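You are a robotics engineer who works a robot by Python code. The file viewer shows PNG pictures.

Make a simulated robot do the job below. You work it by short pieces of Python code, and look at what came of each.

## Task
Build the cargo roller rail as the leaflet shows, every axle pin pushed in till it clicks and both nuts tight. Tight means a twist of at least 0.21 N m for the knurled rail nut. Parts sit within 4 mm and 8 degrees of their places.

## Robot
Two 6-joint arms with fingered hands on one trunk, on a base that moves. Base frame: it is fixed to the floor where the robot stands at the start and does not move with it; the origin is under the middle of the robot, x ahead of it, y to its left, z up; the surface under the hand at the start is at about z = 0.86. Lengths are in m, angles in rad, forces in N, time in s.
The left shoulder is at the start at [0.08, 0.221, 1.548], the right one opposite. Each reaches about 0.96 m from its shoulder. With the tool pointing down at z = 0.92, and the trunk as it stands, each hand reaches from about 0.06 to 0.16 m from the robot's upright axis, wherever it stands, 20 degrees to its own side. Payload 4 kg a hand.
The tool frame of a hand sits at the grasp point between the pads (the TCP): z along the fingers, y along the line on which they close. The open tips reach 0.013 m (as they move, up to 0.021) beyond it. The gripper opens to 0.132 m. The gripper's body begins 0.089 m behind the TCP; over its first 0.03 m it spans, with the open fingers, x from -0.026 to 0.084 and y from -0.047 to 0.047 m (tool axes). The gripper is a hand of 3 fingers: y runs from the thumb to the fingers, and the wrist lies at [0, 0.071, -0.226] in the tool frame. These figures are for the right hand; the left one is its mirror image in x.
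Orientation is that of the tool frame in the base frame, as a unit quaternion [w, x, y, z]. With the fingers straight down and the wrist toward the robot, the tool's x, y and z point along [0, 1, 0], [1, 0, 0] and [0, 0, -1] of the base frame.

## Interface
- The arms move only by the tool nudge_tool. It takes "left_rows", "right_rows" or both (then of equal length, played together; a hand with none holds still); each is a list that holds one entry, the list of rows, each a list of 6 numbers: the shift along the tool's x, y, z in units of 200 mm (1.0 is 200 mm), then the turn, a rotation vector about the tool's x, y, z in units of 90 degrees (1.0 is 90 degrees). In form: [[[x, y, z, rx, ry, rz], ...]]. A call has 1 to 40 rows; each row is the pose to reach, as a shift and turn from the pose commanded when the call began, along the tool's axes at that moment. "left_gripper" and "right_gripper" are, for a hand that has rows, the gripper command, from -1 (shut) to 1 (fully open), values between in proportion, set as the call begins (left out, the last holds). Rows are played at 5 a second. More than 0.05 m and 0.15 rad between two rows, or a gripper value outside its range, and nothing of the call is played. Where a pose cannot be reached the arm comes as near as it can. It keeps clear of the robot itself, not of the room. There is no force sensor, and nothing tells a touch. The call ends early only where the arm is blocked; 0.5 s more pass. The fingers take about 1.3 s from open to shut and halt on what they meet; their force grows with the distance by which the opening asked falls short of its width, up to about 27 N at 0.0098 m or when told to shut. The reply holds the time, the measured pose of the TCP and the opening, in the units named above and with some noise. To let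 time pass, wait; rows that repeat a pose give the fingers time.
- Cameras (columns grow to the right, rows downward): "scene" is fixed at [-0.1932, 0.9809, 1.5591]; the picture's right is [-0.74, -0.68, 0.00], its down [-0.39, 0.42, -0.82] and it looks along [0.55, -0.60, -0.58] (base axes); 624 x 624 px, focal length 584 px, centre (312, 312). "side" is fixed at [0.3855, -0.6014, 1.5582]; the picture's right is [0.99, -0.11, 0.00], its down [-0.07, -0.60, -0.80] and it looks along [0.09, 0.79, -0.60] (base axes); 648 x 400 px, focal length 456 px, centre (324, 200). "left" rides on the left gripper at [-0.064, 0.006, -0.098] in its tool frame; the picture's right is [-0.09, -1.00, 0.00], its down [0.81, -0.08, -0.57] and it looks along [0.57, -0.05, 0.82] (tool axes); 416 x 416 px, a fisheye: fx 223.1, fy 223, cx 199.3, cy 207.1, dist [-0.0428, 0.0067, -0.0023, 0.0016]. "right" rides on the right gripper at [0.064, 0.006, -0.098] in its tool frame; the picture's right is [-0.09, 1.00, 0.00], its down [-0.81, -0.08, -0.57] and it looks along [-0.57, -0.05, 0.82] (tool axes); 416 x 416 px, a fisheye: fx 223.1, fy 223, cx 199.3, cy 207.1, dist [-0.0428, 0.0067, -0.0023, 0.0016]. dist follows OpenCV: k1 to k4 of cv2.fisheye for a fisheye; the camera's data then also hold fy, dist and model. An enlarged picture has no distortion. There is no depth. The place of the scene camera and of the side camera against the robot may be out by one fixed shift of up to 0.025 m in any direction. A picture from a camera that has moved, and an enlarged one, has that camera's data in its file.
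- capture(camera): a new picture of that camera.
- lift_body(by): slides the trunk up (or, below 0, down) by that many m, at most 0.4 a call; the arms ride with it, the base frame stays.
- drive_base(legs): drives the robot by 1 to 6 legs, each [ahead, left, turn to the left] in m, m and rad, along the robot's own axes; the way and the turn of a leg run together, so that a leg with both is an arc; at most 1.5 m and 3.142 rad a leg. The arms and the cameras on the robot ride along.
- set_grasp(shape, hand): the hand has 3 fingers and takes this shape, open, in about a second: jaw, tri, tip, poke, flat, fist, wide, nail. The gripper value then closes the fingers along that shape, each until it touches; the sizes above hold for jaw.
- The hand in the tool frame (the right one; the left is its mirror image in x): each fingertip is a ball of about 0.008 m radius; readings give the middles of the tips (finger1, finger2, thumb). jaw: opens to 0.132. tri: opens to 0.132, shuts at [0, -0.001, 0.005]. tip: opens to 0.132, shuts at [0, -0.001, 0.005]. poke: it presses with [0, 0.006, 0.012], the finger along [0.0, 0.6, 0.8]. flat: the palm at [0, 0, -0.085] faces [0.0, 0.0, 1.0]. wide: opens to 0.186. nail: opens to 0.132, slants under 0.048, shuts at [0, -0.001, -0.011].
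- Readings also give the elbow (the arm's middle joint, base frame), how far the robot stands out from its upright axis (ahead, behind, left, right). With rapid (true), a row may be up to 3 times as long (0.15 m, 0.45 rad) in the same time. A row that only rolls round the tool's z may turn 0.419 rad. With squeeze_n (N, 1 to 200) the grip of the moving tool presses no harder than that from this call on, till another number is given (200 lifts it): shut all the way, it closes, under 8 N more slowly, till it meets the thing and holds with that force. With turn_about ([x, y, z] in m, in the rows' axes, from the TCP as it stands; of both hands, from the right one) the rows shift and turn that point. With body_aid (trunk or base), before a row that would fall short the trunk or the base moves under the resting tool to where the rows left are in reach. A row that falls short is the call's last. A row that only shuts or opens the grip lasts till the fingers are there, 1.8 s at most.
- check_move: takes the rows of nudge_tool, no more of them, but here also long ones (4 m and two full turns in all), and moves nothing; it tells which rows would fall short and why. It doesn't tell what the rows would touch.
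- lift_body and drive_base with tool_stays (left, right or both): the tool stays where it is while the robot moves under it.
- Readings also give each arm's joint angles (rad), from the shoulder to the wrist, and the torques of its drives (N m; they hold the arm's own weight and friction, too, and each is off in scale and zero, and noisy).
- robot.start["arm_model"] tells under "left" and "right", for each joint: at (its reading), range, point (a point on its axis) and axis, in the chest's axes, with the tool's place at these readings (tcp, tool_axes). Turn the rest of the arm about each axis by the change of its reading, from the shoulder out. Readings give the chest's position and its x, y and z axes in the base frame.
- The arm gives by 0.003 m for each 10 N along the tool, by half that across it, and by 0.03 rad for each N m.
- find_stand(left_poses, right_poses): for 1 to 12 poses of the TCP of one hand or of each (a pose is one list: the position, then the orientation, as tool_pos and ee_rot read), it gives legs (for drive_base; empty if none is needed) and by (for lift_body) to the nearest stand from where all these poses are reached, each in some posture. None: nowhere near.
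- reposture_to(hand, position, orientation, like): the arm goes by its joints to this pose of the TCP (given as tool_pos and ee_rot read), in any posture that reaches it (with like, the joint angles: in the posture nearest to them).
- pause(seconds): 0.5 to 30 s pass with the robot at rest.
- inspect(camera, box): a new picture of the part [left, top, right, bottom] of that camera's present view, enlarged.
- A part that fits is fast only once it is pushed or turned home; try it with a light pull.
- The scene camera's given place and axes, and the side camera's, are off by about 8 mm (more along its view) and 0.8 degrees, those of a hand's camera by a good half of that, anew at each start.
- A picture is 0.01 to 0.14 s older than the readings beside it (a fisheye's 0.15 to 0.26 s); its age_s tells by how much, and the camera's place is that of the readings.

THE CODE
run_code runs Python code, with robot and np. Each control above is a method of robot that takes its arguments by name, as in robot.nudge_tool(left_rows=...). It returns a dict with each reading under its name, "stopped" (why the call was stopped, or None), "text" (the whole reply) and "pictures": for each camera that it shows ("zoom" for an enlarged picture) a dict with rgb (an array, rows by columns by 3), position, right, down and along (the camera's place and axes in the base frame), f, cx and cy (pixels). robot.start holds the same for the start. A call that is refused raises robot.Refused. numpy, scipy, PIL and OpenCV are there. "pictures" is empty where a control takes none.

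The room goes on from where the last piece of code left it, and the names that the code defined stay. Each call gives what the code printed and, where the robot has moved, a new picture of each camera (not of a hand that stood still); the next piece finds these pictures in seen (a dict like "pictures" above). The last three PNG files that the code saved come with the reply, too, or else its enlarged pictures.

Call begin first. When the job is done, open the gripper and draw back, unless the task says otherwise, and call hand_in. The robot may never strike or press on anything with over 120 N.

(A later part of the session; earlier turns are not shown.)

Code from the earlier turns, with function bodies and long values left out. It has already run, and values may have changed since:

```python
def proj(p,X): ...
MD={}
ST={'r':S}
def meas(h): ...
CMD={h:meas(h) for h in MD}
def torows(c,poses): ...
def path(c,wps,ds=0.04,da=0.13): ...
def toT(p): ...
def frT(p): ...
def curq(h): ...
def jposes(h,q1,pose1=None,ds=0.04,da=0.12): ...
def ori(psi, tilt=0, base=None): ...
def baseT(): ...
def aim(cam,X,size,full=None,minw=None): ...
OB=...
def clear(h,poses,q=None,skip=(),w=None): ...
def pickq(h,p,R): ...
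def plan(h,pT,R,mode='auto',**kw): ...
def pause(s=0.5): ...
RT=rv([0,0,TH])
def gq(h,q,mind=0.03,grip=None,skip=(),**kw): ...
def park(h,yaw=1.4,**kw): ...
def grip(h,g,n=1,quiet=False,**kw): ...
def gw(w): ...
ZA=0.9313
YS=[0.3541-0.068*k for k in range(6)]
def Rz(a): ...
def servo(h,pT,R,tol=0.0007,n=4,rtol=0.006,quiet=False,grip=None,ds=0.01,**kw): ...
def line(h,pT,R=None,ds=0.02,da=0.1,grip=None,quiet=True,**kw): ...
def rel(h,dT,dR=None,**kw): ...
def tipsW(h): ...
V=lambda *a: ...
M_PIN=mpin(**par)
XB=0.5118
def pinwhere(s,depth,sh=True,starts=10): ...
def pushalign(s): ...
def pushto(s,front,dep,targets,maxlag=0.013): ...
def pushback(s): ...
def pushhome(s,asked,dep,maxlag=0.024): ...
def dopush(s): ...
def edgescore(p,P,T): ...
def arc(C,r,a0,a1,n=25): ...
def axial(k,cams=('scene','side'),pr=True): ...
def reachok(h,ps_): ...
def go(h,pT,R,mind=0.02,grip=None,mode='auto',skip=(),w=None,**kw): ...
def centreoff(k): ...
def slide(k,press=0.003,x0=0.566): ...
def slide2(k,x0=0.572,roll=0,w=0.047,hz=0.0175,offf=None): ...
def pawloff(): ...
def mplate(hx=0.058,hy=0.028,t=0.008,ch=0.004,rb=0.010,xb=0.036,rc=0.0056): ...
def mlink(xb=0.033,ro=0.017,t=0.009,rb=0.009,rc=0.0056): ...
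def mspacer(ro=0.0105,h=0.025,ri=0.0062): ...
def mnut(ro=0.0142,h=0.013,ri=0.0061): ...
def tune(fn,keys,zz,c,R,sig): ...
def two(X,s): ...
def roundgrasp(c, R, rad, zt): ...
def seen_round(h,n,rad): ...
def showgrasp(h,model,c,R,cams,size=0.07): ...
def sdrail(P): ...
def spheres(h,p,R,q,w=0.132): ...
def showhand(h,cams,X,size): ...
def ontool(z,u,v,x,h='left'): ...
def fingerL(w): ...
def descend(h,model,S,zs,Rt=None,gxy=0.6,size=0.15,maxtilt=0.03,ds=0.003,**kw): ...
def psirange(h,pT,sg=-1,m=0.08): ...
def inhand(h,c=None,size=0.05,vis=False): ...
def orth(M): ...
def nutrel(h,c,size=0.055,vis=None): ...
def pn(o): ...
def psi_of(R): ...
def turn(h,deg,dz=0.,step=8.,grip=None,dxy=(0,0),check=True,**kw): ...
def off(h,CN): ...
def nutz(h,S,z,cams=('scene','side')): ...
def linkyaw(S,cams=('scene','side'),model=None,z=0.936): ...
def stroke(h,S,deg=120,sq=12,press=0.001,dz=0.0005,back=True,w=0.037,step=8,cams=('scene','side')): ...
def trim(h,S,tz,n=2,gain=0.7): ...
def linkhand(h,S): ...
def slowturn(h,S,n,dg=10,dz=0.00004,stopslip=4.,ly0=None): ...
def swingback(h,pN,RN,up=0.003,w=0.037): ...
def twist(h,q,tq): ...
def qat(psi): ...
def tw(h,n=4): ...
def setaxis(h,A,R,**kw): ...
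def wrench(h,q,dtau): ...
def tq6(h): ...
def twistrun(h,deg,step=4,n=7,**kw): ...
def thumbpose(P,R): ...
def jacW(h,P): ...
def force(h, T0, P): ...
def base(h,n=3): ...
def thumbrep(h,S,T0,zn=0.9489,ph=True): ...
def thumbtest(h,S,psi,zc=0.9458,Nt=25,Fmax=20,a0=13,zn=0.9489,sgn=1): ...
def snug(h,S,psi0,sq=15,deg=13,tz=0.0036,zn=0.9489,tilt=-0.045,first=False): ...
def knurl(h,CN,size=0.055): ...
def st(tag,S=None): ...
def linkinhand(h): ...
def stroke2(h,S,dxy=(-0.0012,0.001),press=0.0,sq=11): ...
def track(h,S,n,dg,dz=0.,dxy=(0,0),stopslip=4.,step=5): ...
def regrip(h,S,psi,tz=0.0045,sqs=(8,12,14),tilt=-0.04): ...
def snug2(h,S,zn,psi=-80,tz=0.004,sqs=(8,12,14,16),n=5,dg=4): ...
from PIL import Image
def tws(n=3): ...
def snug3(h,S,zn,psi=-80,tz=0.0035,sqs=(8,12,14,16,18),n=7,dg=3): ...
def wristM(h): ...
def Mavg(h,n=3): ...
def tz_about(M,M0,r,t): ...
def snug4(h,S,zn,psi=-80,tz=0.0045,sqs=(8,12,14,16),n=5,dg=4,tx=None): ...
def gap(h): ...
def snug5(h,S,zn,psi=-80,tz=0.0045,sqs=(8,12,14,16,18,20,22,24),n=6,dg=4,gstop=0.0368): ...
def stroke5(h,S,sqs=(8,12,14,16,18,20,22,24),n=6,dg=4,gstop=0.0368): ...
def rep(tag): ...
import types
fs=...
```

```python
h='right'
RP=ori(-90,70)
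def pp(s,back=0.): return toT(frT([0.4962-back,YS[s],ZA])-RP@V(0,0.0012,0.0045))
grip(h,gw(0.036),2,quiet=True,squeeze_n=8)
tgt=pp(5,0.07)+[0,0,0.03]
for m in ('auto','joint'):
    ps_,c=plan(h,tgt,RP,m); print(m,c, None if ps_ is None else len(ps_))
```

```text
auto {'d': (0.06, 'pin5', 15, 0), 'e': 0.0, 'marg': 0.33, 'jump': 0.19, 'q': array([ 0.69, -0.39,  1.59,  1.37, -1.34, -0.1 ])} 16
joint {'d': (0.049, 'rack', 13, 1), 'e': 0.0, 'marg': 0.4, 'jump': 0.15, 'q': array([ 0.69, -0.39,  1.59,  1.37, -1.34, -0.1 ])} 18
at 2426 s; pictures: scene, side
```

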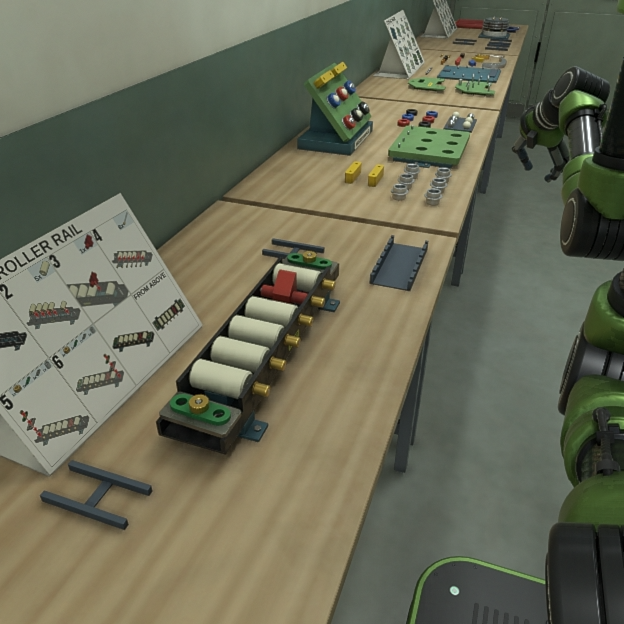

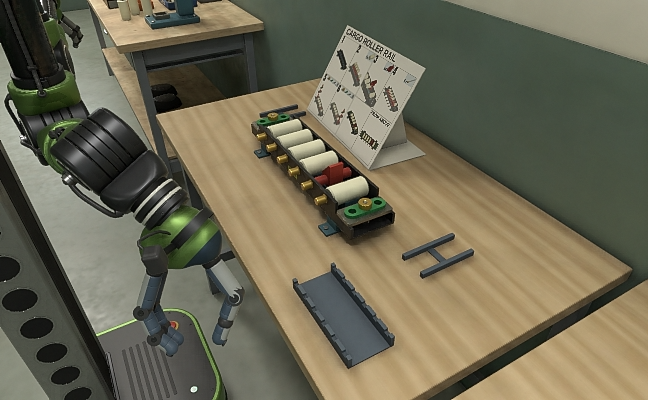

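```python
go(h,tgt,RP,mind=0.03)
line(h,pp(5,0.035),RP,ds=0.015)
servo(h,pp(5,0.02),RP,tol=0.0008,rtol=0.012)
print([toT(t).round(4) for t in tipsW(h)])
X=frT([0.497,YS[5],ZA])
zs=[aim(c,X,0.11) for c in ('scene','side','right')]
ims=[]
import cv2
for z in zs:
    im=z['rgb'].copy()
    for t in tipsW(h):
        u=proj(z,t[None])[0]; rr_=z['f']*0.008/np.linalg.norm(t-z['position']); cv2.circle(im,(int(u[0]),int(u[1])),int(rr_),(255,0,0),1)
    for xx in (0.4896,0.5116):
        u=proj(z,frT([xx,YS[5],ZA])[None])[0]; cv2.circle(im,(int(u[0]),int(u[1])),2,(0,255,0),-1)
    ims.append(im)
for i,im in enumerate(ims): Image.fromarray(im).save('p%d.png'%i)
```

```text
not in reach auto
right at [0.4217 0.0174 0.961 ] err mm [-0.3  2.1 -1.8] rot [ 0.003 -0.004  0.   ] w 0.0366
servo 1 at [0.4715 0.0158 0.933 ] err [-0.4  0.5  0.2] rot [ 3. -1. -3.] cmd-tgt [ 0.4 -2.8 -2.3]
[array([ 0.4797, -0.0107,  0.9424]), array([ 0.4724, -0.0104,  0.9194]), array([0.4755, 0.0425, 0.9322])]
at 2433 s; pictures: scene, right, side, p0.png, p1.png, p2.png
```

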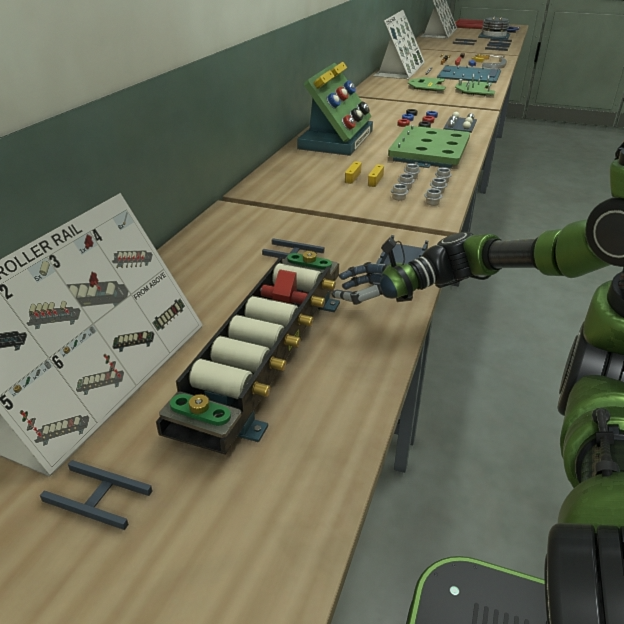

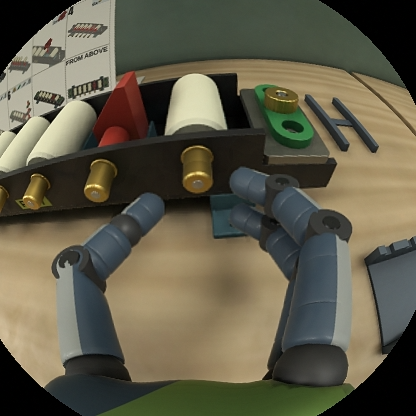

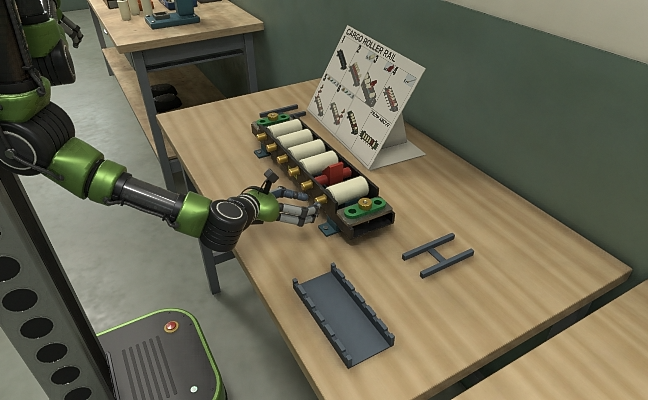

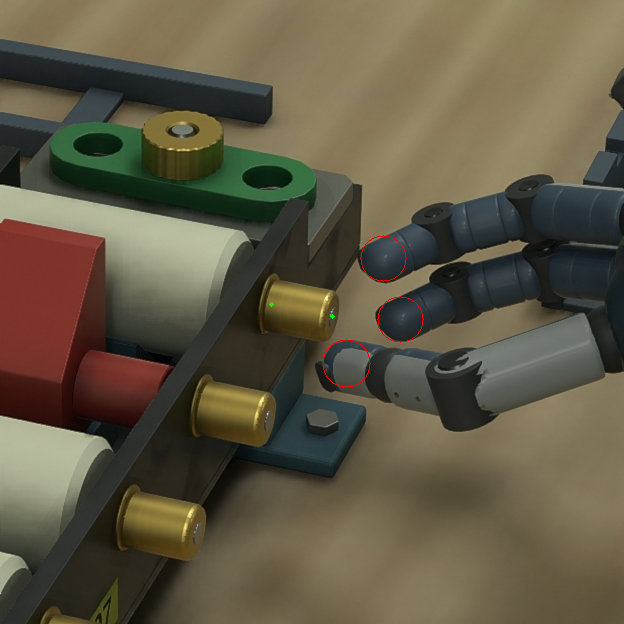

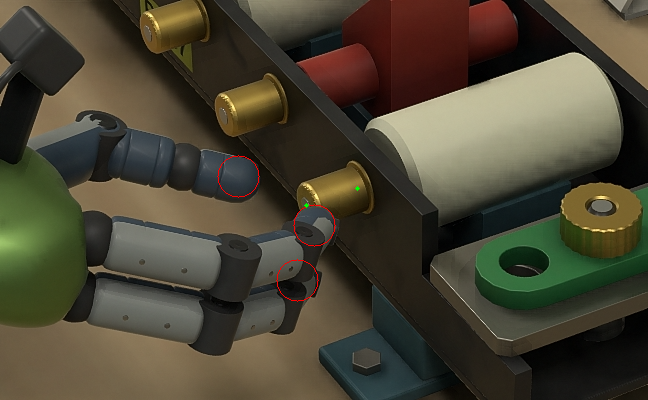

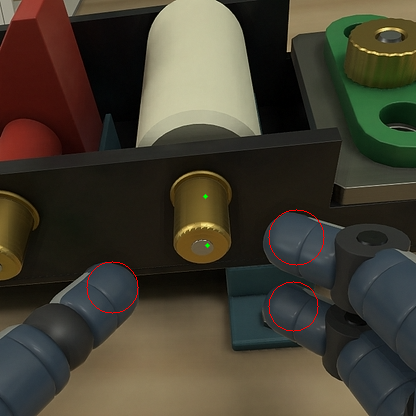

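```python
def pulltest(s,sq=3.5,first=False):
    line(h,toT(CMD[h][0])+[0.02,0,0],ds=0.005); servo(h,pp(s),RP,tol=0.0009,rtol=0.014,n=2,quiet=True)
    T0=base(h,2); P=frT([0.4962,YS[s],ZA])
    grip(h,-1,4,quiet=True,squeeze_n=sq); pause(); w=ST['r'][h+'_grip_width']; x0=toT(meas(h)[0])[0]
    T1=base(h,2); print('pin',s+1,'closed w %.1f'%(w*1000),np.round(np.array(ST['r'][h+'_fingertips'])[:,1]*1000,1),'F',force(h,T0,P)[0].round(1))
    for k in range(2):
        rel(h,[-0.0025,0,0],ds=0.0025,check=False); pause(); print('   hand moved %.1f'%((toT(meas(h)[0])[0]-x0)*1000),'F',force(h,T0,P)[0].round(1),'w %.1f'%(ST['r'][h+'_grip_width']*1000))
    z=aim('right',P,0.07); Image.fromarray(z['rgb']).save('pull%d.png'%s)
    grip(h,gw(0.036),2,quiet=True); rel(h,[-0.03,0,0],ds=0.008,check=False); pause()
    return pinwhere(s,0.122,sh=False,starts=12)[0]
d=pulltest(5)
```

```text
pin 6 closed w 9.8 [ 13.4  11.6 -15. ] F [-0.4  0.2  0.4]
   hand moved -1.7 F [-3.9 -0.6 -0.2] w 9.5
   hand moved -4.8 F [-5.5 -1.9  1.8] w 10.1
pin 6 depth 123.5 head end [0.4893 0.0138 0.9315] dir [ 0.002 -0.001] [0.33 0.43]
at 2446 s; pictures: scene, right, side, pull5.png
```

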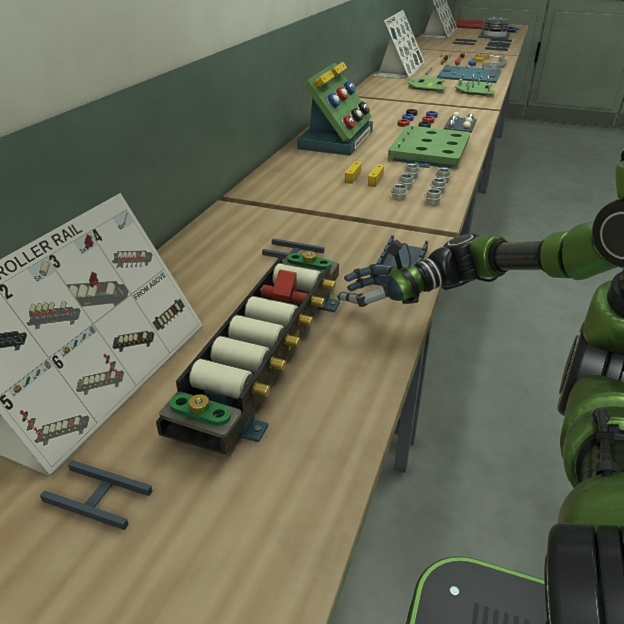

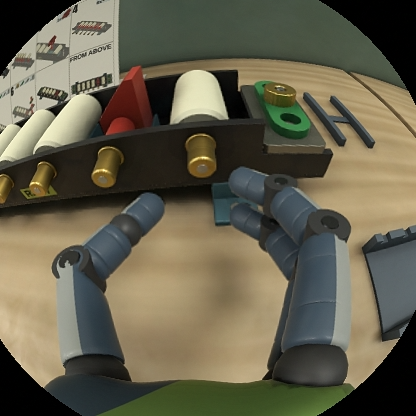

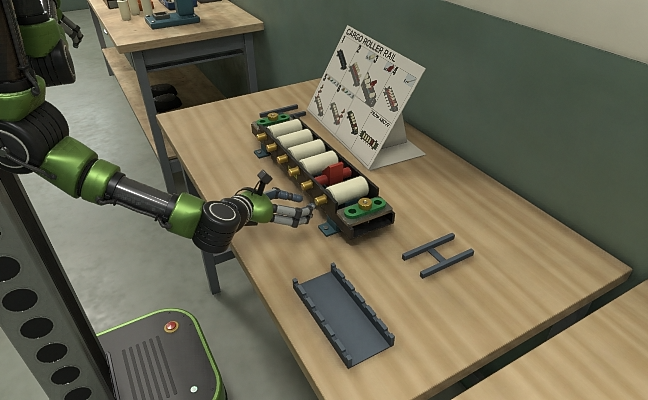

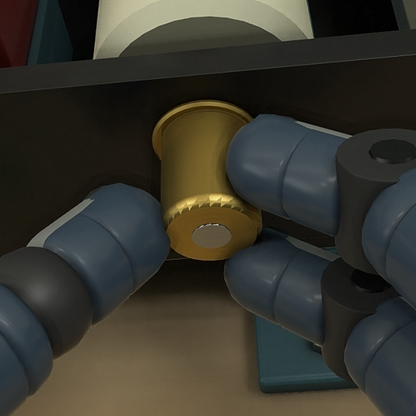

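```python
def nextpin(s):
    dY=YS[s]-toT(meas(h)[0])[1]+0.0012
    ps_=path(CMD[h],[(CMD[h][0]+RT@V(0,dY,0),RP)]); c=clear(h,ps_); print(c)
    assert c['d'][0]>0.008 and c['marg']>0.1
    rel(h,[0,dY,0],ds=0.015); servo(h,pp(s,0.02),RP,tol=0.0009,rtol=0.014,n=2,quiet=True)
for s in (4,3):
    nextpin(s); d=pulltest(s)
```

```text
{'d': (0.014, 'pin5', 0, 0), 'e': 0.0, 'marg': 0.81, 'jump': 0.15, 'q': array([ 0.32, -0.34,  1.45,  1.54, -0.99, -0.15])}
pin 5 closed w 8.2 [ 12.6  12.4 -14.2] F [0.6 0.5 0.1]
   hand moved -0.4 F [-2.8 -0.5 -0.4] w 8.3
   hand moved -1.3 F [-5.9 -1.4  0.7] w 8.2
pin 5 depth 123.6 head end [0.4894 0.0824 0.9309] dir [-0.002  0.003] [0.42 0.41]
{'d': (0.013, 'pin4', 0, 0), 'e': 0.0, 'marg': 0.79, 'jump': 0.17, 'q': array([-0.03, -0.36,  1.47,  1.72, -0.68, -0.18])}
pin 4 closed w 10.3 [ 12.1  13.6 -14.8] F [ 1.2  0.9 -0.7]
   hand moved -1.0 F [-3.   0.8 -0.4] w 10.1
   hand moved -3.7 F [-5.6 -1.   0.9] w 10.1
pin 4 depth 123.7 head end [0.4895 0.1502 0.9311] dir [-0.001  0.001] [0.35 0.38]
at 2480 s; pictures: scene, right, side, pull4.png, pull3.png
```

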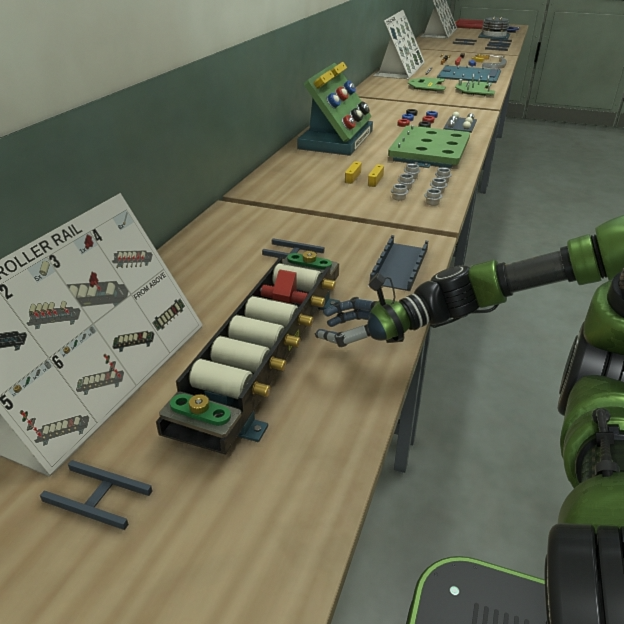

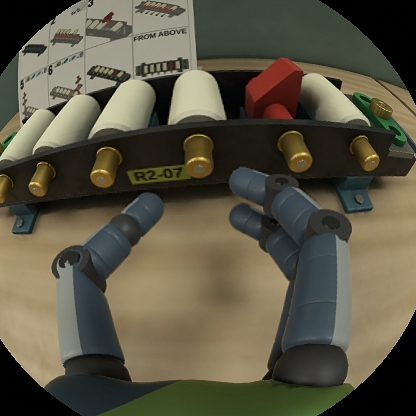

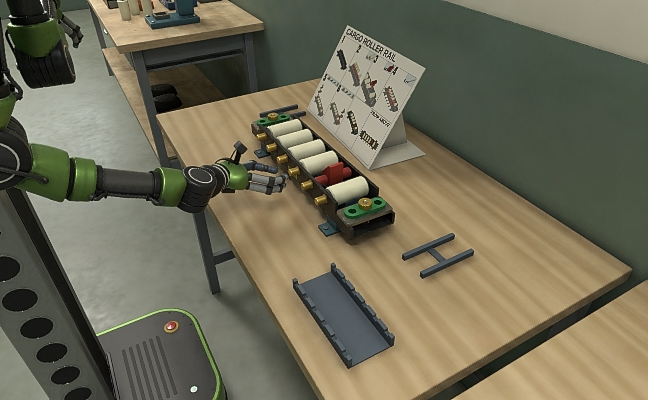

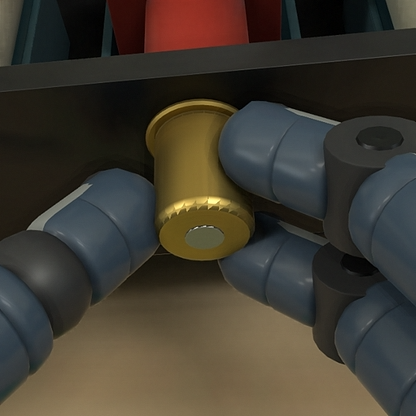

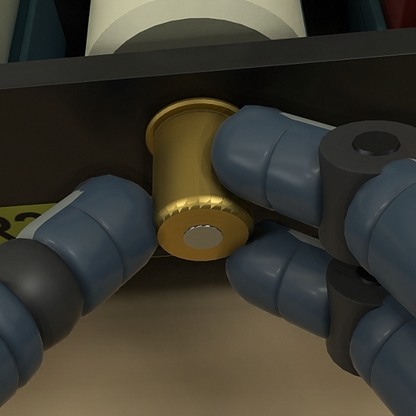

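```python
for s in (2,1,0):
    dY=YS[s]-toT(meas(h)[0])[1]+0.0012
    ps_=path(CMD[h],[(CMD[h][0]+RT@V(0,dY,0),RP)]); print(s,clear(h,ps_),reachok(h,ps_))
nextpin(2); d=pulltest(2)
```

```text
2 {'d': (0.014, 'pin3', 0, 0), 'e': 0.0, 'marg': 0.8, 'jump': 0.18, 'q': array([-0.37, -0.33,  1.45,  2.02, -0.38, -0.35])} True
1 {'d': (0.014, 'pin2', 2, 0), 'e': 0.0, 'marg': 0.17, 'jump': 0.42, 'q': array([-0.64, -0.25,  1.39,  2.69, -0.19, -0.92])} True
0 {'d': (0.014, 'pin1', 4, 0), 'e': 0.3198, 'marg': 0.0, 'jump': 0.72, 'q': array([-0.98, -0.14,  1.14,  2.86, -0.37, -1.93])} False
{'d': (0.014, 'pin3', 0, 0), 'e': 0.0, 'marg': 0.8, 'jump': 0.18, 'q': array([-0.37, -0.33,  1.45,  2.02, -0.38, -0.35])}
pin 3 closed w 10.6 [ 12.8  11.9 -15.4] F [-1.6  0.4  1.4]
   hand moved -0.8 F [-3.1  1.3  1.4] w 10.6
   hand moved -4.5 F [-4.1 -0.4  0.2] w 10.6
pin 3 depth 123.5 head end [0.4893 0.2183 0.9309] dir [-0.001  0.003] [0.32 0.37]
at 2498 s; pictures: scene, right, side, pull2.png
```

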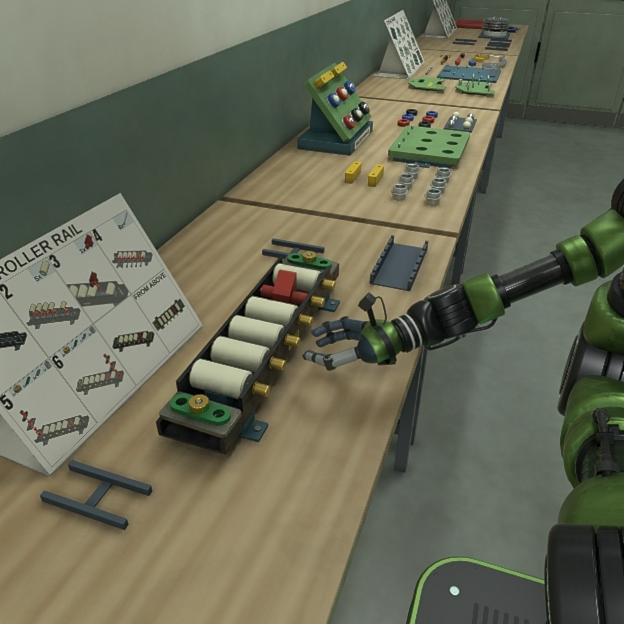

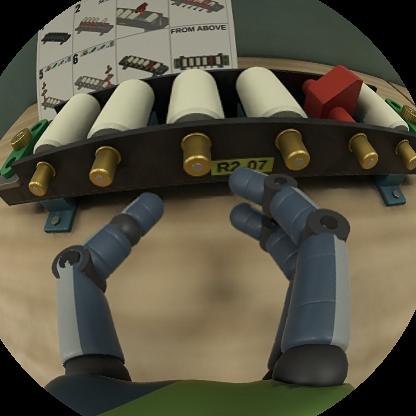

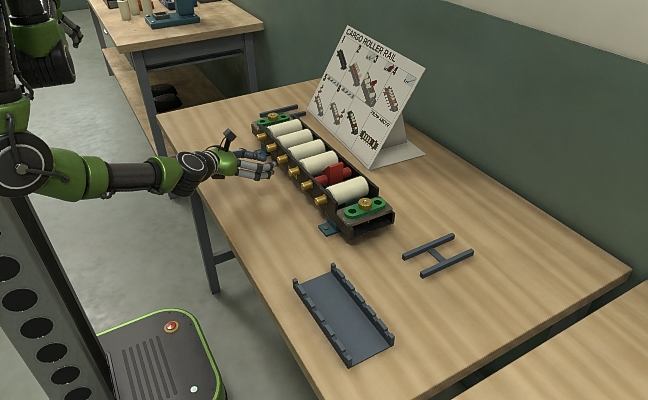

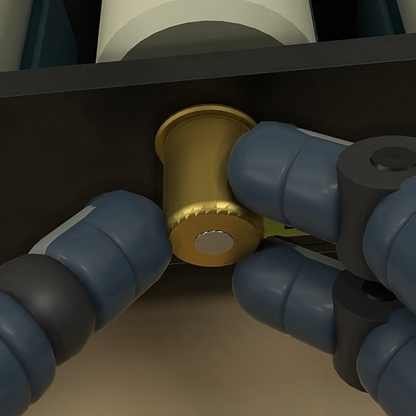

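```python
h='right'
rel(h,[-0.015,0,0.0],ds=0.01)
line(h,pp(4,0.06)+[0,0,0.03],RP,ds=0.015)
line(h,pp(5,0.07)+[0,-0.02,0.10],RP,ds=0.015)
r=park('right')
h='left'
RP=ori(90,66)
grip(h,gw(0.036),2,quiet=True,squeeze_n=8)
tgt=pp(0,0.07)+[0,0,0.04]
for m in ('auto','joint'):
    ps_,c=plan(h,tgt,RP,m); print(m,c, None if ps_ is None else (len(ps_),reachok(h,ps_)))
for s in (0,1): print(pickq(h,frT(pp(s)),RP).round(2))
```

```text
CHECK: right hand would fall short: row 1, 2, 3, 4, 5, 6, 7, 8 (row 1: the arm would meet the robot's body; short by 0.013 m and 0.0 rad; another posture of the arm reaches the last pose; with body_aid the robot looks for a place from which the rows are in reach)
right fingertips at the last pose, as now bent (base frame): [[0.407, 0.144, 1.042], [0.398, 0.14, 1.02], [0.38, 0.19, 1.032]]
Traceback (most recent call last):
  File "code219", line 4, in <module>
    line(h,pp(5,0.07)+[0,-0.02,0.10],RP,ds=0.015)
    ~~~~^^^^^^^^^^^^^^^^^^^^^^^^^^^^^^^^^^^^^^^^^
  File "code40", line 14, in line
    r=play(h,path(CMD[h],[(frT(pT),R)],ds,da),grip,quiet,**kw)
  File "code31", line 12, in play
    if 'every row is in reach' not in t: print('CHECK:',t); raise RuntimeError('reach')
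                                                            ^^^^^^^^^^^^^^^^^^^^^^^^^^^
RuntimeError: reach
at 2501 s; pictures: scene, right, side
```

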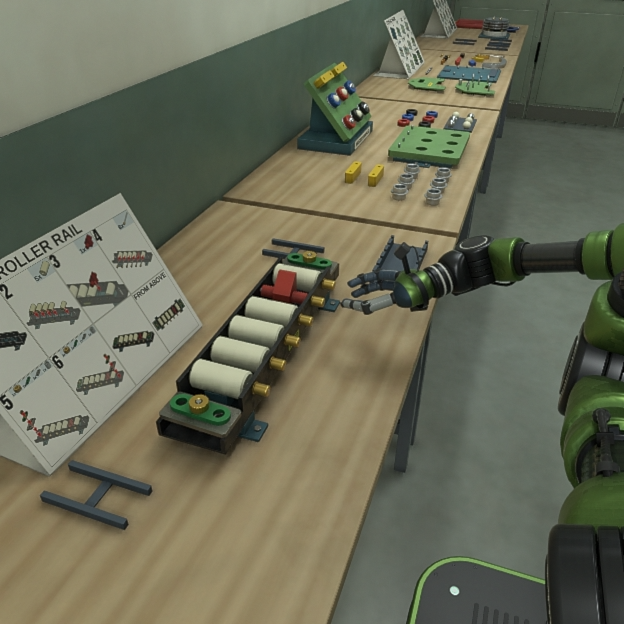

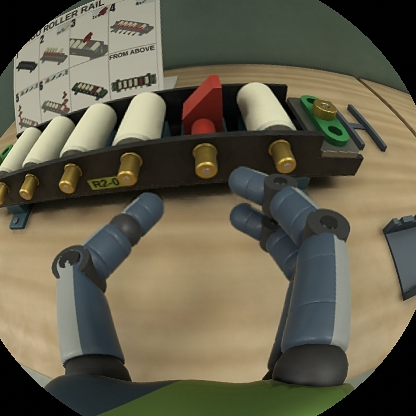

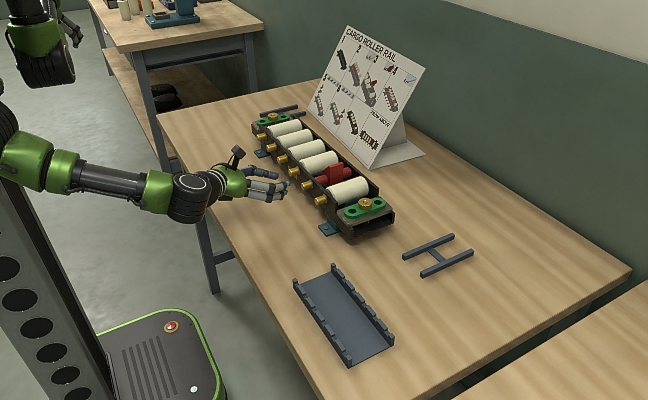

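```python
h='right'
p0=toT(CMD[h][0]); print(p0,curq(h).round(2))
cands=[([0.455,0.05,1.02],ori(-90,60)),([0.45,0.02,1.02],ori(-90,50)),([0.46,0.0,1.05],ori(-90,35)),([0.46,-0.02,1.08],ori(-90,20))]
for pT,R in cands:
    ps_=path(CMD[h],[(frT(pT),R)]); print(pT,clear(h,ps_),reachok(h,ps_))
```

```text
[0.432  0.0833 0.9628] [ 0.35 -0.46  1.64  1.49 -1.02 -0.07]
[0.455, 0.05, 1.02] {'d': (0.054, 'pin5', 0, 1), 'e': 0.0, 'marg': 0.68, 'jump': 0.23, 'q': array([ 0.43, -0.4 ,  1.89,  1.18, -1.2 ,  0.42])} False
[0.45, 0.02, 1.02] {'d': (0.053, 'pin5', 0, 1), 'e': 0.0, 'marg': 0.62, 'jump': 0.23, 'q': array([ 0.51, -0.34,  1.93,  1.04, -1.39,  0.63])} False
[0.46, 0.0, 1.05] {'d': (0.052, 'pin4', 0, 24), 'e': 0.0, 'marg': 0.36, 'jump': 0.24, 'q': array([ 0.48, -0.18,  2.01,  0.89, -1.64,  1.02])} False
[0.46, -0.02, 1.08] {'d': (0.053, 'pin4', 0, 24), 'e': 0.0, 'marg': 0.08, 'jump': 0.25, 'q': array([ 0.47,  0.  ,  1.99,  0.83, -1.93,  1.31])} False
at 2501 s; pictures: scene, side
```

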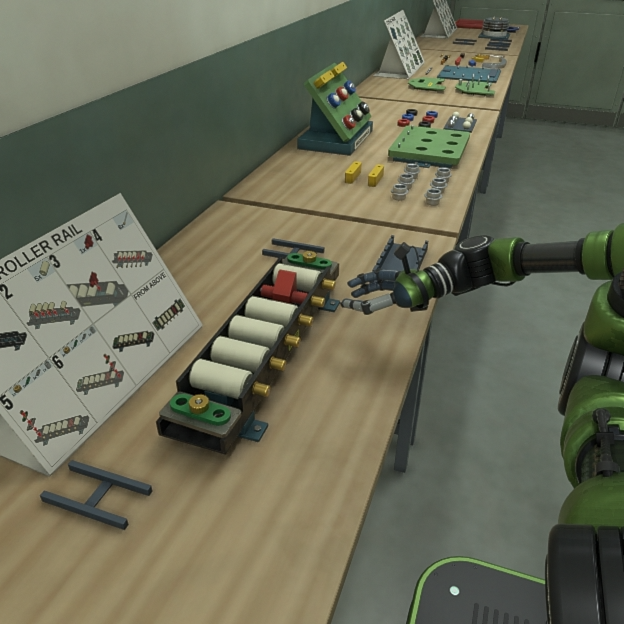

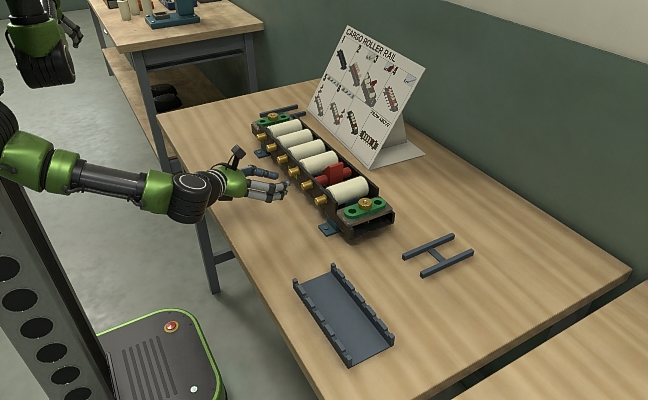

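```python
RP=ori(-90,70)
for pT in ([0.44,0.017,0.955],[0.445,0.0,0.95],[0.43,0.0,0.955]):
    ps_=path(CMD[h],[(frT(pT),RP)]); c=clear(h,ps_); ok=reachok(h,ps_); print(pT,c,ok)
    if ok and c['d'][0]>0.025:
        line(h,pT,RP,ds=0.015); break
q=curq(h); print(q.round(2))
ps_=jposes(h,np.array([1.4,-0.2,2.2,0.4,-1.2,0.5])); print(clear(h,ps_),reachok(h,ps_))
```

```text
[0.44, 0.017, 0.955] {'d': (0.041, 'pin5', 1, 0), 'e': 0.0, 'marg': 0.72, 'jump': 0.13, 'q': array([ 0.64, -0.34,  1.53,  1.39, -1.29, -0.1 ])} False
[0.445, 0.0, 0.95] {'d': (0.032, 'pin5', 2, 24), 'e': 0.0, 'marg': 0.68, 'jump': 0.11, 'q': array([ 0.68, -0.3 ,  1.48,  1.38, -1.33, -0.11])} False
[0.43, 0.0, 0.955] {'d': (0.048, 'pin4', 0, 24), 'e': 0.0, 'marg': 0.64, 'jump': 0.12, 'q': array([ 0.73, -0.33,  1.52,  1.36, -1.37, -0.11])} False
[ 0.35 -0.46  1.64  1.49 -1.02 -0.07]
{'d': (0.042, 'pin4', 0, 24), 'e': 0.0, 'marg': 0.37, 'jump': 0.08, 'q': array([ 1.4, -0.2,  2.2,  0.4, -1.2,  0.5])} False
at 2501 s; pictures: scene, side
```

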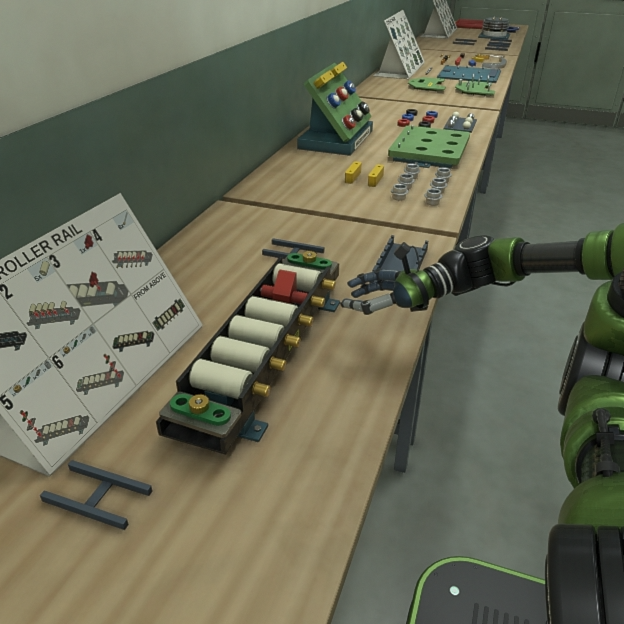

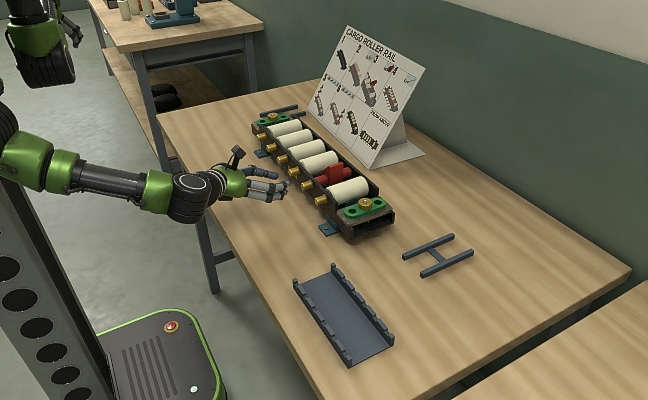

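```python
for d in ([0.02,0,0],[0.02,0,-0.02],[0,0,-0.02],[0,0.02,0],[0,-0.02,0],[0.025,-0.01,-0.015],[0.002,0,0]):
    ps_=path(CMD[h],[(CMD[h][0]+RT@V(*d),RP)],0.01)
    t=robot.check_move(right_rows=[torows(CMD[h],ps_)])['text']; print(d,t.split('\n')[0][:200])
print(ST['r']['right_elbow'],toT(np.array(ST['r']['right_elbow'])),np.round(ST['r']['right_joint torques'],2))
```

```text
[0.02, 0, 0] every row is in reach
[0.02, 0, -0.02] every row is in reach
[0, 0, -0.02] every row is in reach
[0, 0.02, 0] every row is in reach
[0, -0.02, 0] right hand would fall short: row 1, 2 (row 1: the arm would meet the robot's body; short by 0.009 m and 0.0 rad; another posture of the arm reaches the last pose; with body_aid the robot looks for a p
[0.025, -0.01, -0.015] every row is in reach
[0.002, 0, 0] every row is in reach
[-0.1052, 0.0802, 1.2072] [-0.0647  0.1154  1.2072] [ 0.62  1.76  2.16  7.02  0.54 -0.62  0.19]
at 2501 s; pictures: scene, side
```

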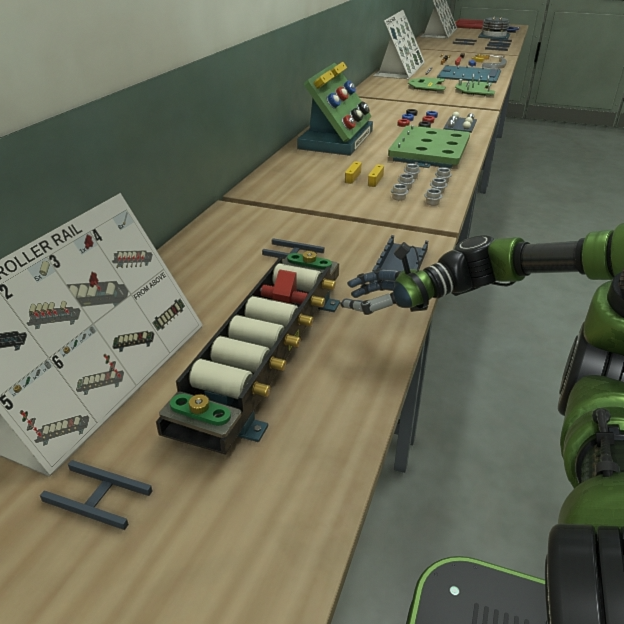

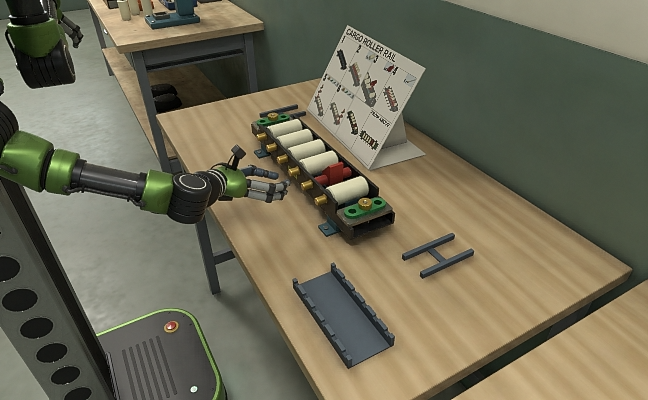

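```python
line(h,[0.452,0.0833,0.945],RP,ds=0.01)
line(h,[0.452,0.0153,0.945],RP,ds=0.015)
line(h,[0.428,0.005,0.958],RP,ds=0.015)
print(curq(h).round(2))
ps_=jposes(h,np.array([1.4,-0.2,2.2,0.4,-1.2,1.9])); c=clear(h,ps_); ok=reachok(h,ps_); print(c,ok)
if ok and c['d'][0]>0.03:
    gq(h,[1.4,-0.2,2.2,0.4,-1.2,1.9])
    h='left'
    RP=ori(90,66)
    grip(h,gw(0.036),2,quiet=True,squeeze_n=8)
    tgt=pp(0,0.06)+[0,0,0.02]
    for m in ('auto','joint'):
        ps_,c=plan(h,tgt,RP,m); print(m,c, None if ps_ is None else (len(ps_),reachok(h,ps_)))
    for s in (0,1): print(pickq(h,frT(pp(s)),RP).round(2))
```

```text
[ 0.71 -0.36  1.56  1.37 -1.35 -0.11]
{'d': (0.046, 'rack', 2, 1), 'e': 0.0, 'marg': 0.37, 'jump': 0.14, 'q': array([ 1.4, -0.2,  2.2,  0.4, -1.2,  1.9])} True
right at [ 0.1326 -0.3523  1.1044] err mm [-0.8 -0.4 -0.5] rot [ 0.002 -0.003  0.001] w 0.0355
auto {'d': (0.038, 'pin0', 28, 24), 'e': 0.0, 'marg': 0.38, 'jump': 0.07, 'q': array([-0.49, -0.41,  1.61,  1.71, -0.24,  0.05])} (31, True)
joint {'d': (0.038, 'pin0', 28, 24), 'e': 0.0, 'marg': 0.38, 'jump': 0.07, 'q': array([-0.49, -0.41,  1.61,  1.71, -0.24,  0.05])} (31, True)
[-0.38 -0.25  1.43  1.7  -0.35  0.03]
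[-0.6  -0.17  1.36  1.95 -0.14 -0.15]
at 2510 s; pictures: scene, right, left, side
```

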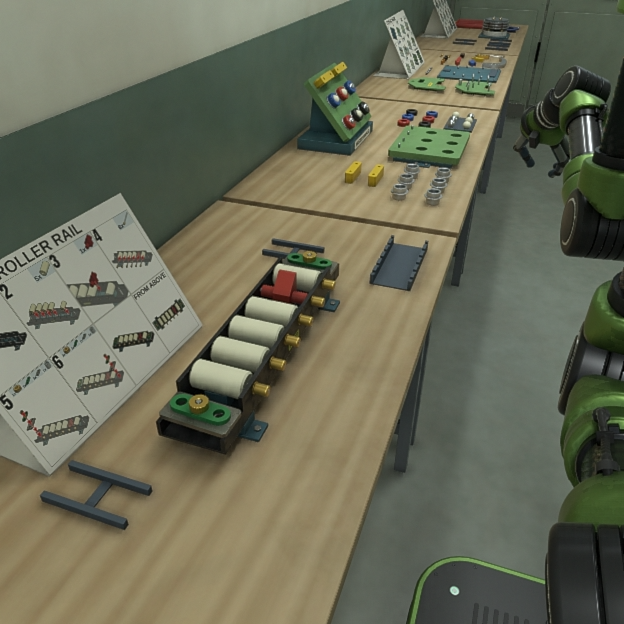

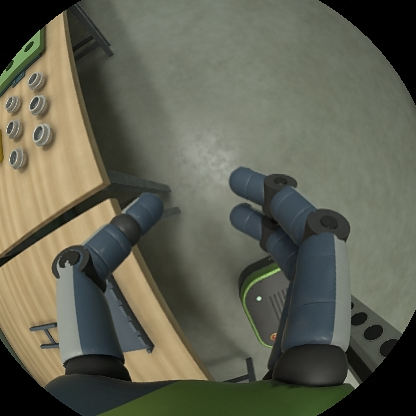

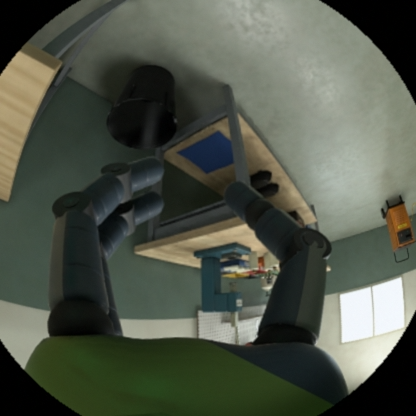

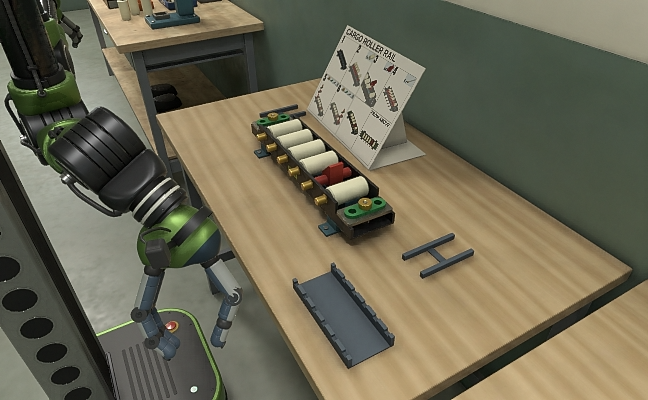

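```python
for tilt in (55,60,66,72):
  for yaw in (0,8):
    RP=Rz(yaw)@ori(90,tilt)
    print(tilt,yaw,[pickq(h,frT(pp(s,b)),RP)[3:].round(2).tolist() for s in (0,1) for b in (0,0.04)])
```

```text
55 0 [[1.07, -0.47, 0.77], [1.06, -0.41, 0.79], [0.79, -0.3, 1.13], [0.62, -0.24, 1.32]]
55 8 [[0.75, -0.28, 1.17], [0.6, -0.22, 1.35], [0.04, -0.21, 1.96], [-0.34, -0.21, 2.37]]
60 0 [[1.3, -0.39, 0.48], [1.33, -0.33, 0.47], [1.07, -0.2, 0.79], [0.87, -0.12, 1.03]]
60 8 [[1.05, -0.17, 0.83], [0.85, -0.1, 1.05], [-0.43, -0.1, 2.37], [-0.97, -0.15, 2.95]]
66 0 [[1.7, -0.35, 0.03], [1.82, -0.29, -0.08], [1.95, -0.14, -0.15], [2.54, -0.08, -0.71]]
66 8 [[2.12, -0.12, -0.31], [-0.22, 0.08, 2.07], [-2.07, -0.11, -2.33], [-1.84, -0.2, -2.52]]
72 0 [[2.12, -0.38, -0.45], [2.3, -0.34, -0.61], [2.7, -0.23, -0.95], [-0.02, 0.22, 1.8]]
72 8 [[2.85, -0.22, -1.1], [0.12, 0.23, 1.67], [-2.54, -0.25, -1.92], [-2.26, -0.31, -2.16]]
at 2510 s; pictures: none, as the robot has not moved
```

```python
RP=Rz(-7)@ori(90,64)
print([pickq(h,frT(pp(s,b)),RP).round(2).tolist() for s in (0,1) for b in (0,0.04)])
tgt=pp(0,0.055)+[0,0,0.015]
go(h,tgt,RP,mind=0.025)
line(h,pp(0,0.035),RP,ds=0.012)
servo(h,pp(0,0.02),RP,tol=0.0008,rtol=0.012)
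print([toT(t).round(4) for t in tipsW(h)])
def ov(s):
    X=frT([0.497,YS[s],ZA])
    for i,z in enumerate([aim(c,X,0.11) for c in ('scene','side',h)]):
        im=z['rgb'].copy()
        for t in tipsW(h):
            u=proj(z,t[None])[0]; rr_=z['f']*0.008/np.linalg.norm(t-z['position']); cv2.circle(im,(int(u[0]),int(u[1])),int(rr_),(255,0,0),1)
        for xx in (0.4896,0.5116):
            u=proj(z,frT([xx,YS[s],ZA])[None])[0]; cv2.circle(im,(int(u[0]),int(u[1])),2,(0,255,0),-1)
        Image.fromarray(im).save('p%d.png'%i)
ov(0)
```

```text
[[-0.27, -0.25, 1.45, 1.49, -0.57, 0.17], [-0.31, -0.34, 1.53, 1.54, -0.52, 0.13], [-0.5, -0.18, 1.4, 1.53, -0.35, 0.22], [-0.58, -0.27, 1.47, 1.6, -0.27, 0.18]]
left at [0.436  0.3554 0.9485] err mm [-1.1  2.   0.2] rot [ 0.     0.001 -0.002] w 0.0368
servo 1 at [0.4717 0.354  0.9325] err [-0.3  0.6 -0.8] rot [-0.  2. -5.] cmd-tgt [ 2.9  0.5 -0.7]
[array([0.4848, 0.3784, 0.9414]), array([0.4749, 0.3798, 0.9202]), array([0.4714, 0.3269, 0.9308])]
at 2519 s; pictures: scene, left, side, p0.png, p1.png, p2.png
```

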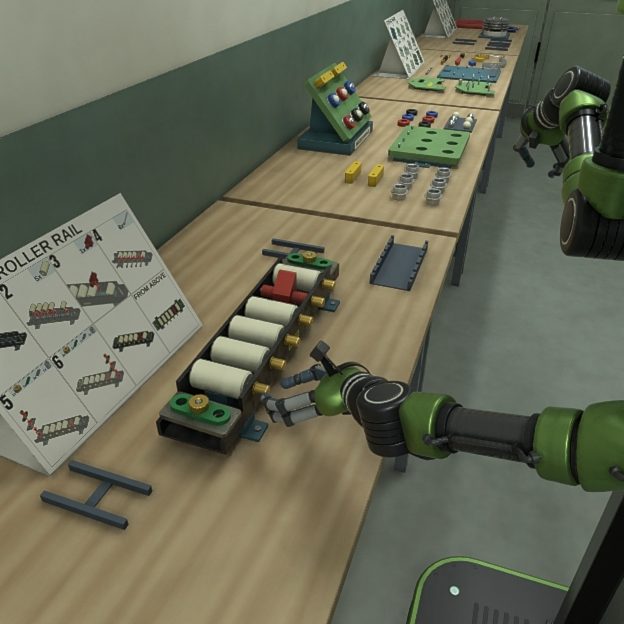

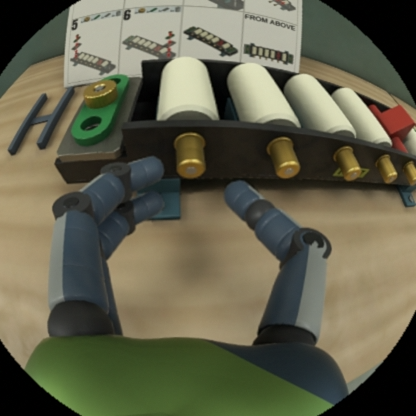

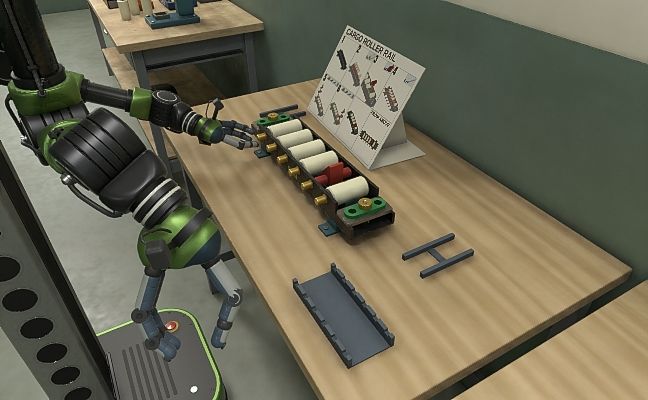

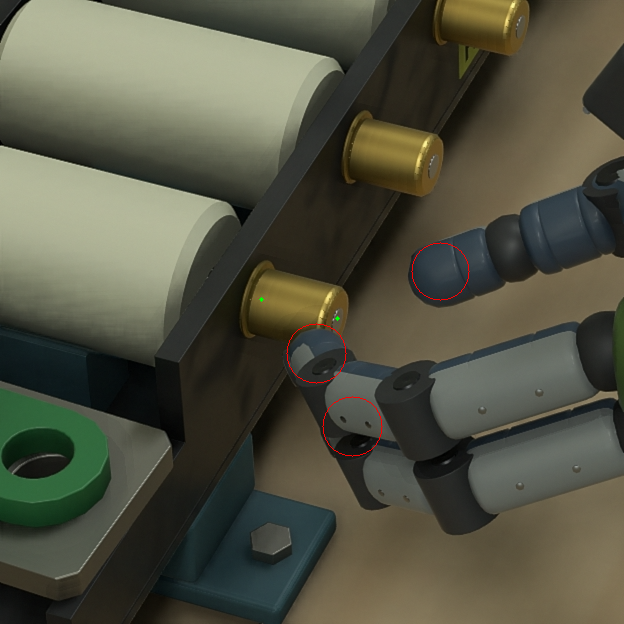

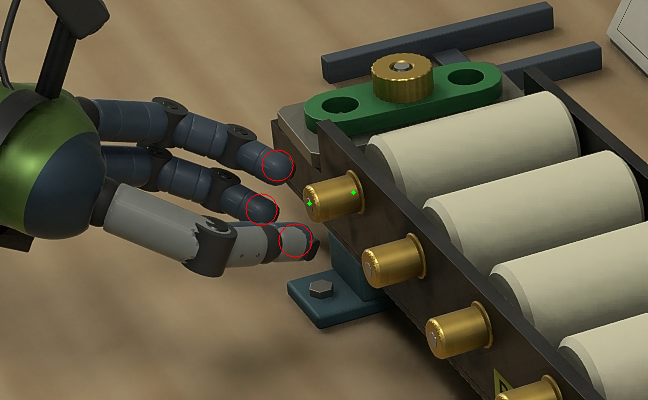

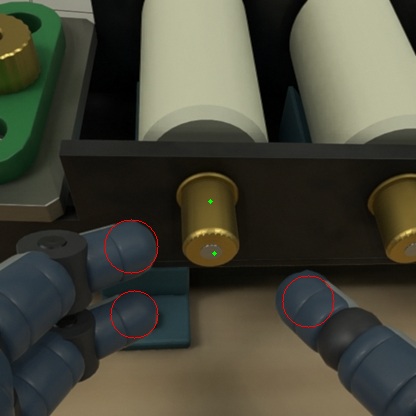

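```python
RP=Rz(-3)@ori(90,64)
def pulltest(s,sq=3.5):
    line(h,toT(CMD[h][0])+[0.019,0,0],ds=0.005); servo(h,pp(s,0.0005),RP,tol=0.0009,rtol=0.014,n=2,quiet=True)
    T0=base(h,2); P=frT([0.4962,YS[s],ZA])
    grip(h,-1,4,quiet=True,squeeze_n=sq); pause(); w=ST['r'][h+'_grip_width']; x0=toT(meas(h)[0])[0]
    T1=base(h,2); print('pin',s+1,'closed w %.1f'%(w*1000),np.round(np.array(ST['r'][h+'_fingertips'])[:,1]*1000,1),'F',force(h,T0,P)[0].round(1))
    for k in range(2):
        rel(h,[-0.0025,0,0],ds=0.0025,check=False); pause(); print('   hand moved %.1f'%((toT(meas(h)[0])[0]-x0)*1000),'F',force(h,T0,P)[0].round(1),'w %.1f'%(ST['r'][h+'_grip_width']*1000))
    z=aim(h,P,0.07); Image.fromarray(z['rgb']).save('pull%d.png'%s)
    grip(h,gw(0.036),2,quiet=True); rel(h,[-0.032,0,0],ds=0.008,check=False); pause()
    return pinwhere(s,0.122,sh=False,starts=12)[0]
servo(h,pp(0,0.02),RP,tol=0.0008,rtol=0.012)
d=pulltest(0)
dY=YS[1]-YS[0]
ps_=path(CMD[h],[(CMD[h][0]+RT@V(0,dY,0),RP)],0.012); c=clear(h,ps_); print(c,reachok(h,ps_))
assert c['d'][0]>0.008 and c['marg']>0.1 and c['jump']<0.3
rel(h,[0,dY,0],ds=0.012); servo(h,pp(1,0.02),RP,tol=0.0009,rtol=0.014,n=2)
d=pulltest(1)
```

```text
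servo 4 at [0.4727 0.353  0.9321] err [ 0.6 -0.1 -1.2] rot [-6. -0.  3.] cmd-tgt [ 2.8  0.4 -0.8]
pin 1 closed w 8.8 [ 13.8  13.2 -14.1] F [ 0.1  1.3 -0.3]
   hand moved -0.5 F [-3.3  2.2  0. ] w 8.9
   hand moved -4.8 F [-3.2  2.5  0.2] w 8.4
pin 1 depth 123.8 head end [0.4896 0.3543 0.931 ] dir [-0.001  0.002] [0.39 0.32]
{'d': (0.013, 'pin0', 2, 1), 'e': 0.0, 'marg': 0.83, 'jump': 0.05, 'q': array([-0.63, -0.25,  1.46,  1.66, -0.17,  0.15])} True
servo 2 at [0.4724 0.2851 0.9328] err [ 0.3 -0.1 -0.5] rot [-3. -1.  1.] cmd-tgt [ 3.1 -1.  -0.4]
pin 2 closed w 7.6 [ 12.7  12.5 -13.5] F [ 1.1  0.3 -0.3]
   hand moved -0.2 F [-1.6 -0.7  0.2] w 8.6
   hand moved -1.4 F [-3.3  0.1  0.3] w 9.1
pin 2 depth 123.7 head end [0.4895 0.2863 0.9311] dir [-0.002  0.002] [0.39 0.41]
at 2555 s; pictures: scene, left, side, pull0.png, pull1.png
```

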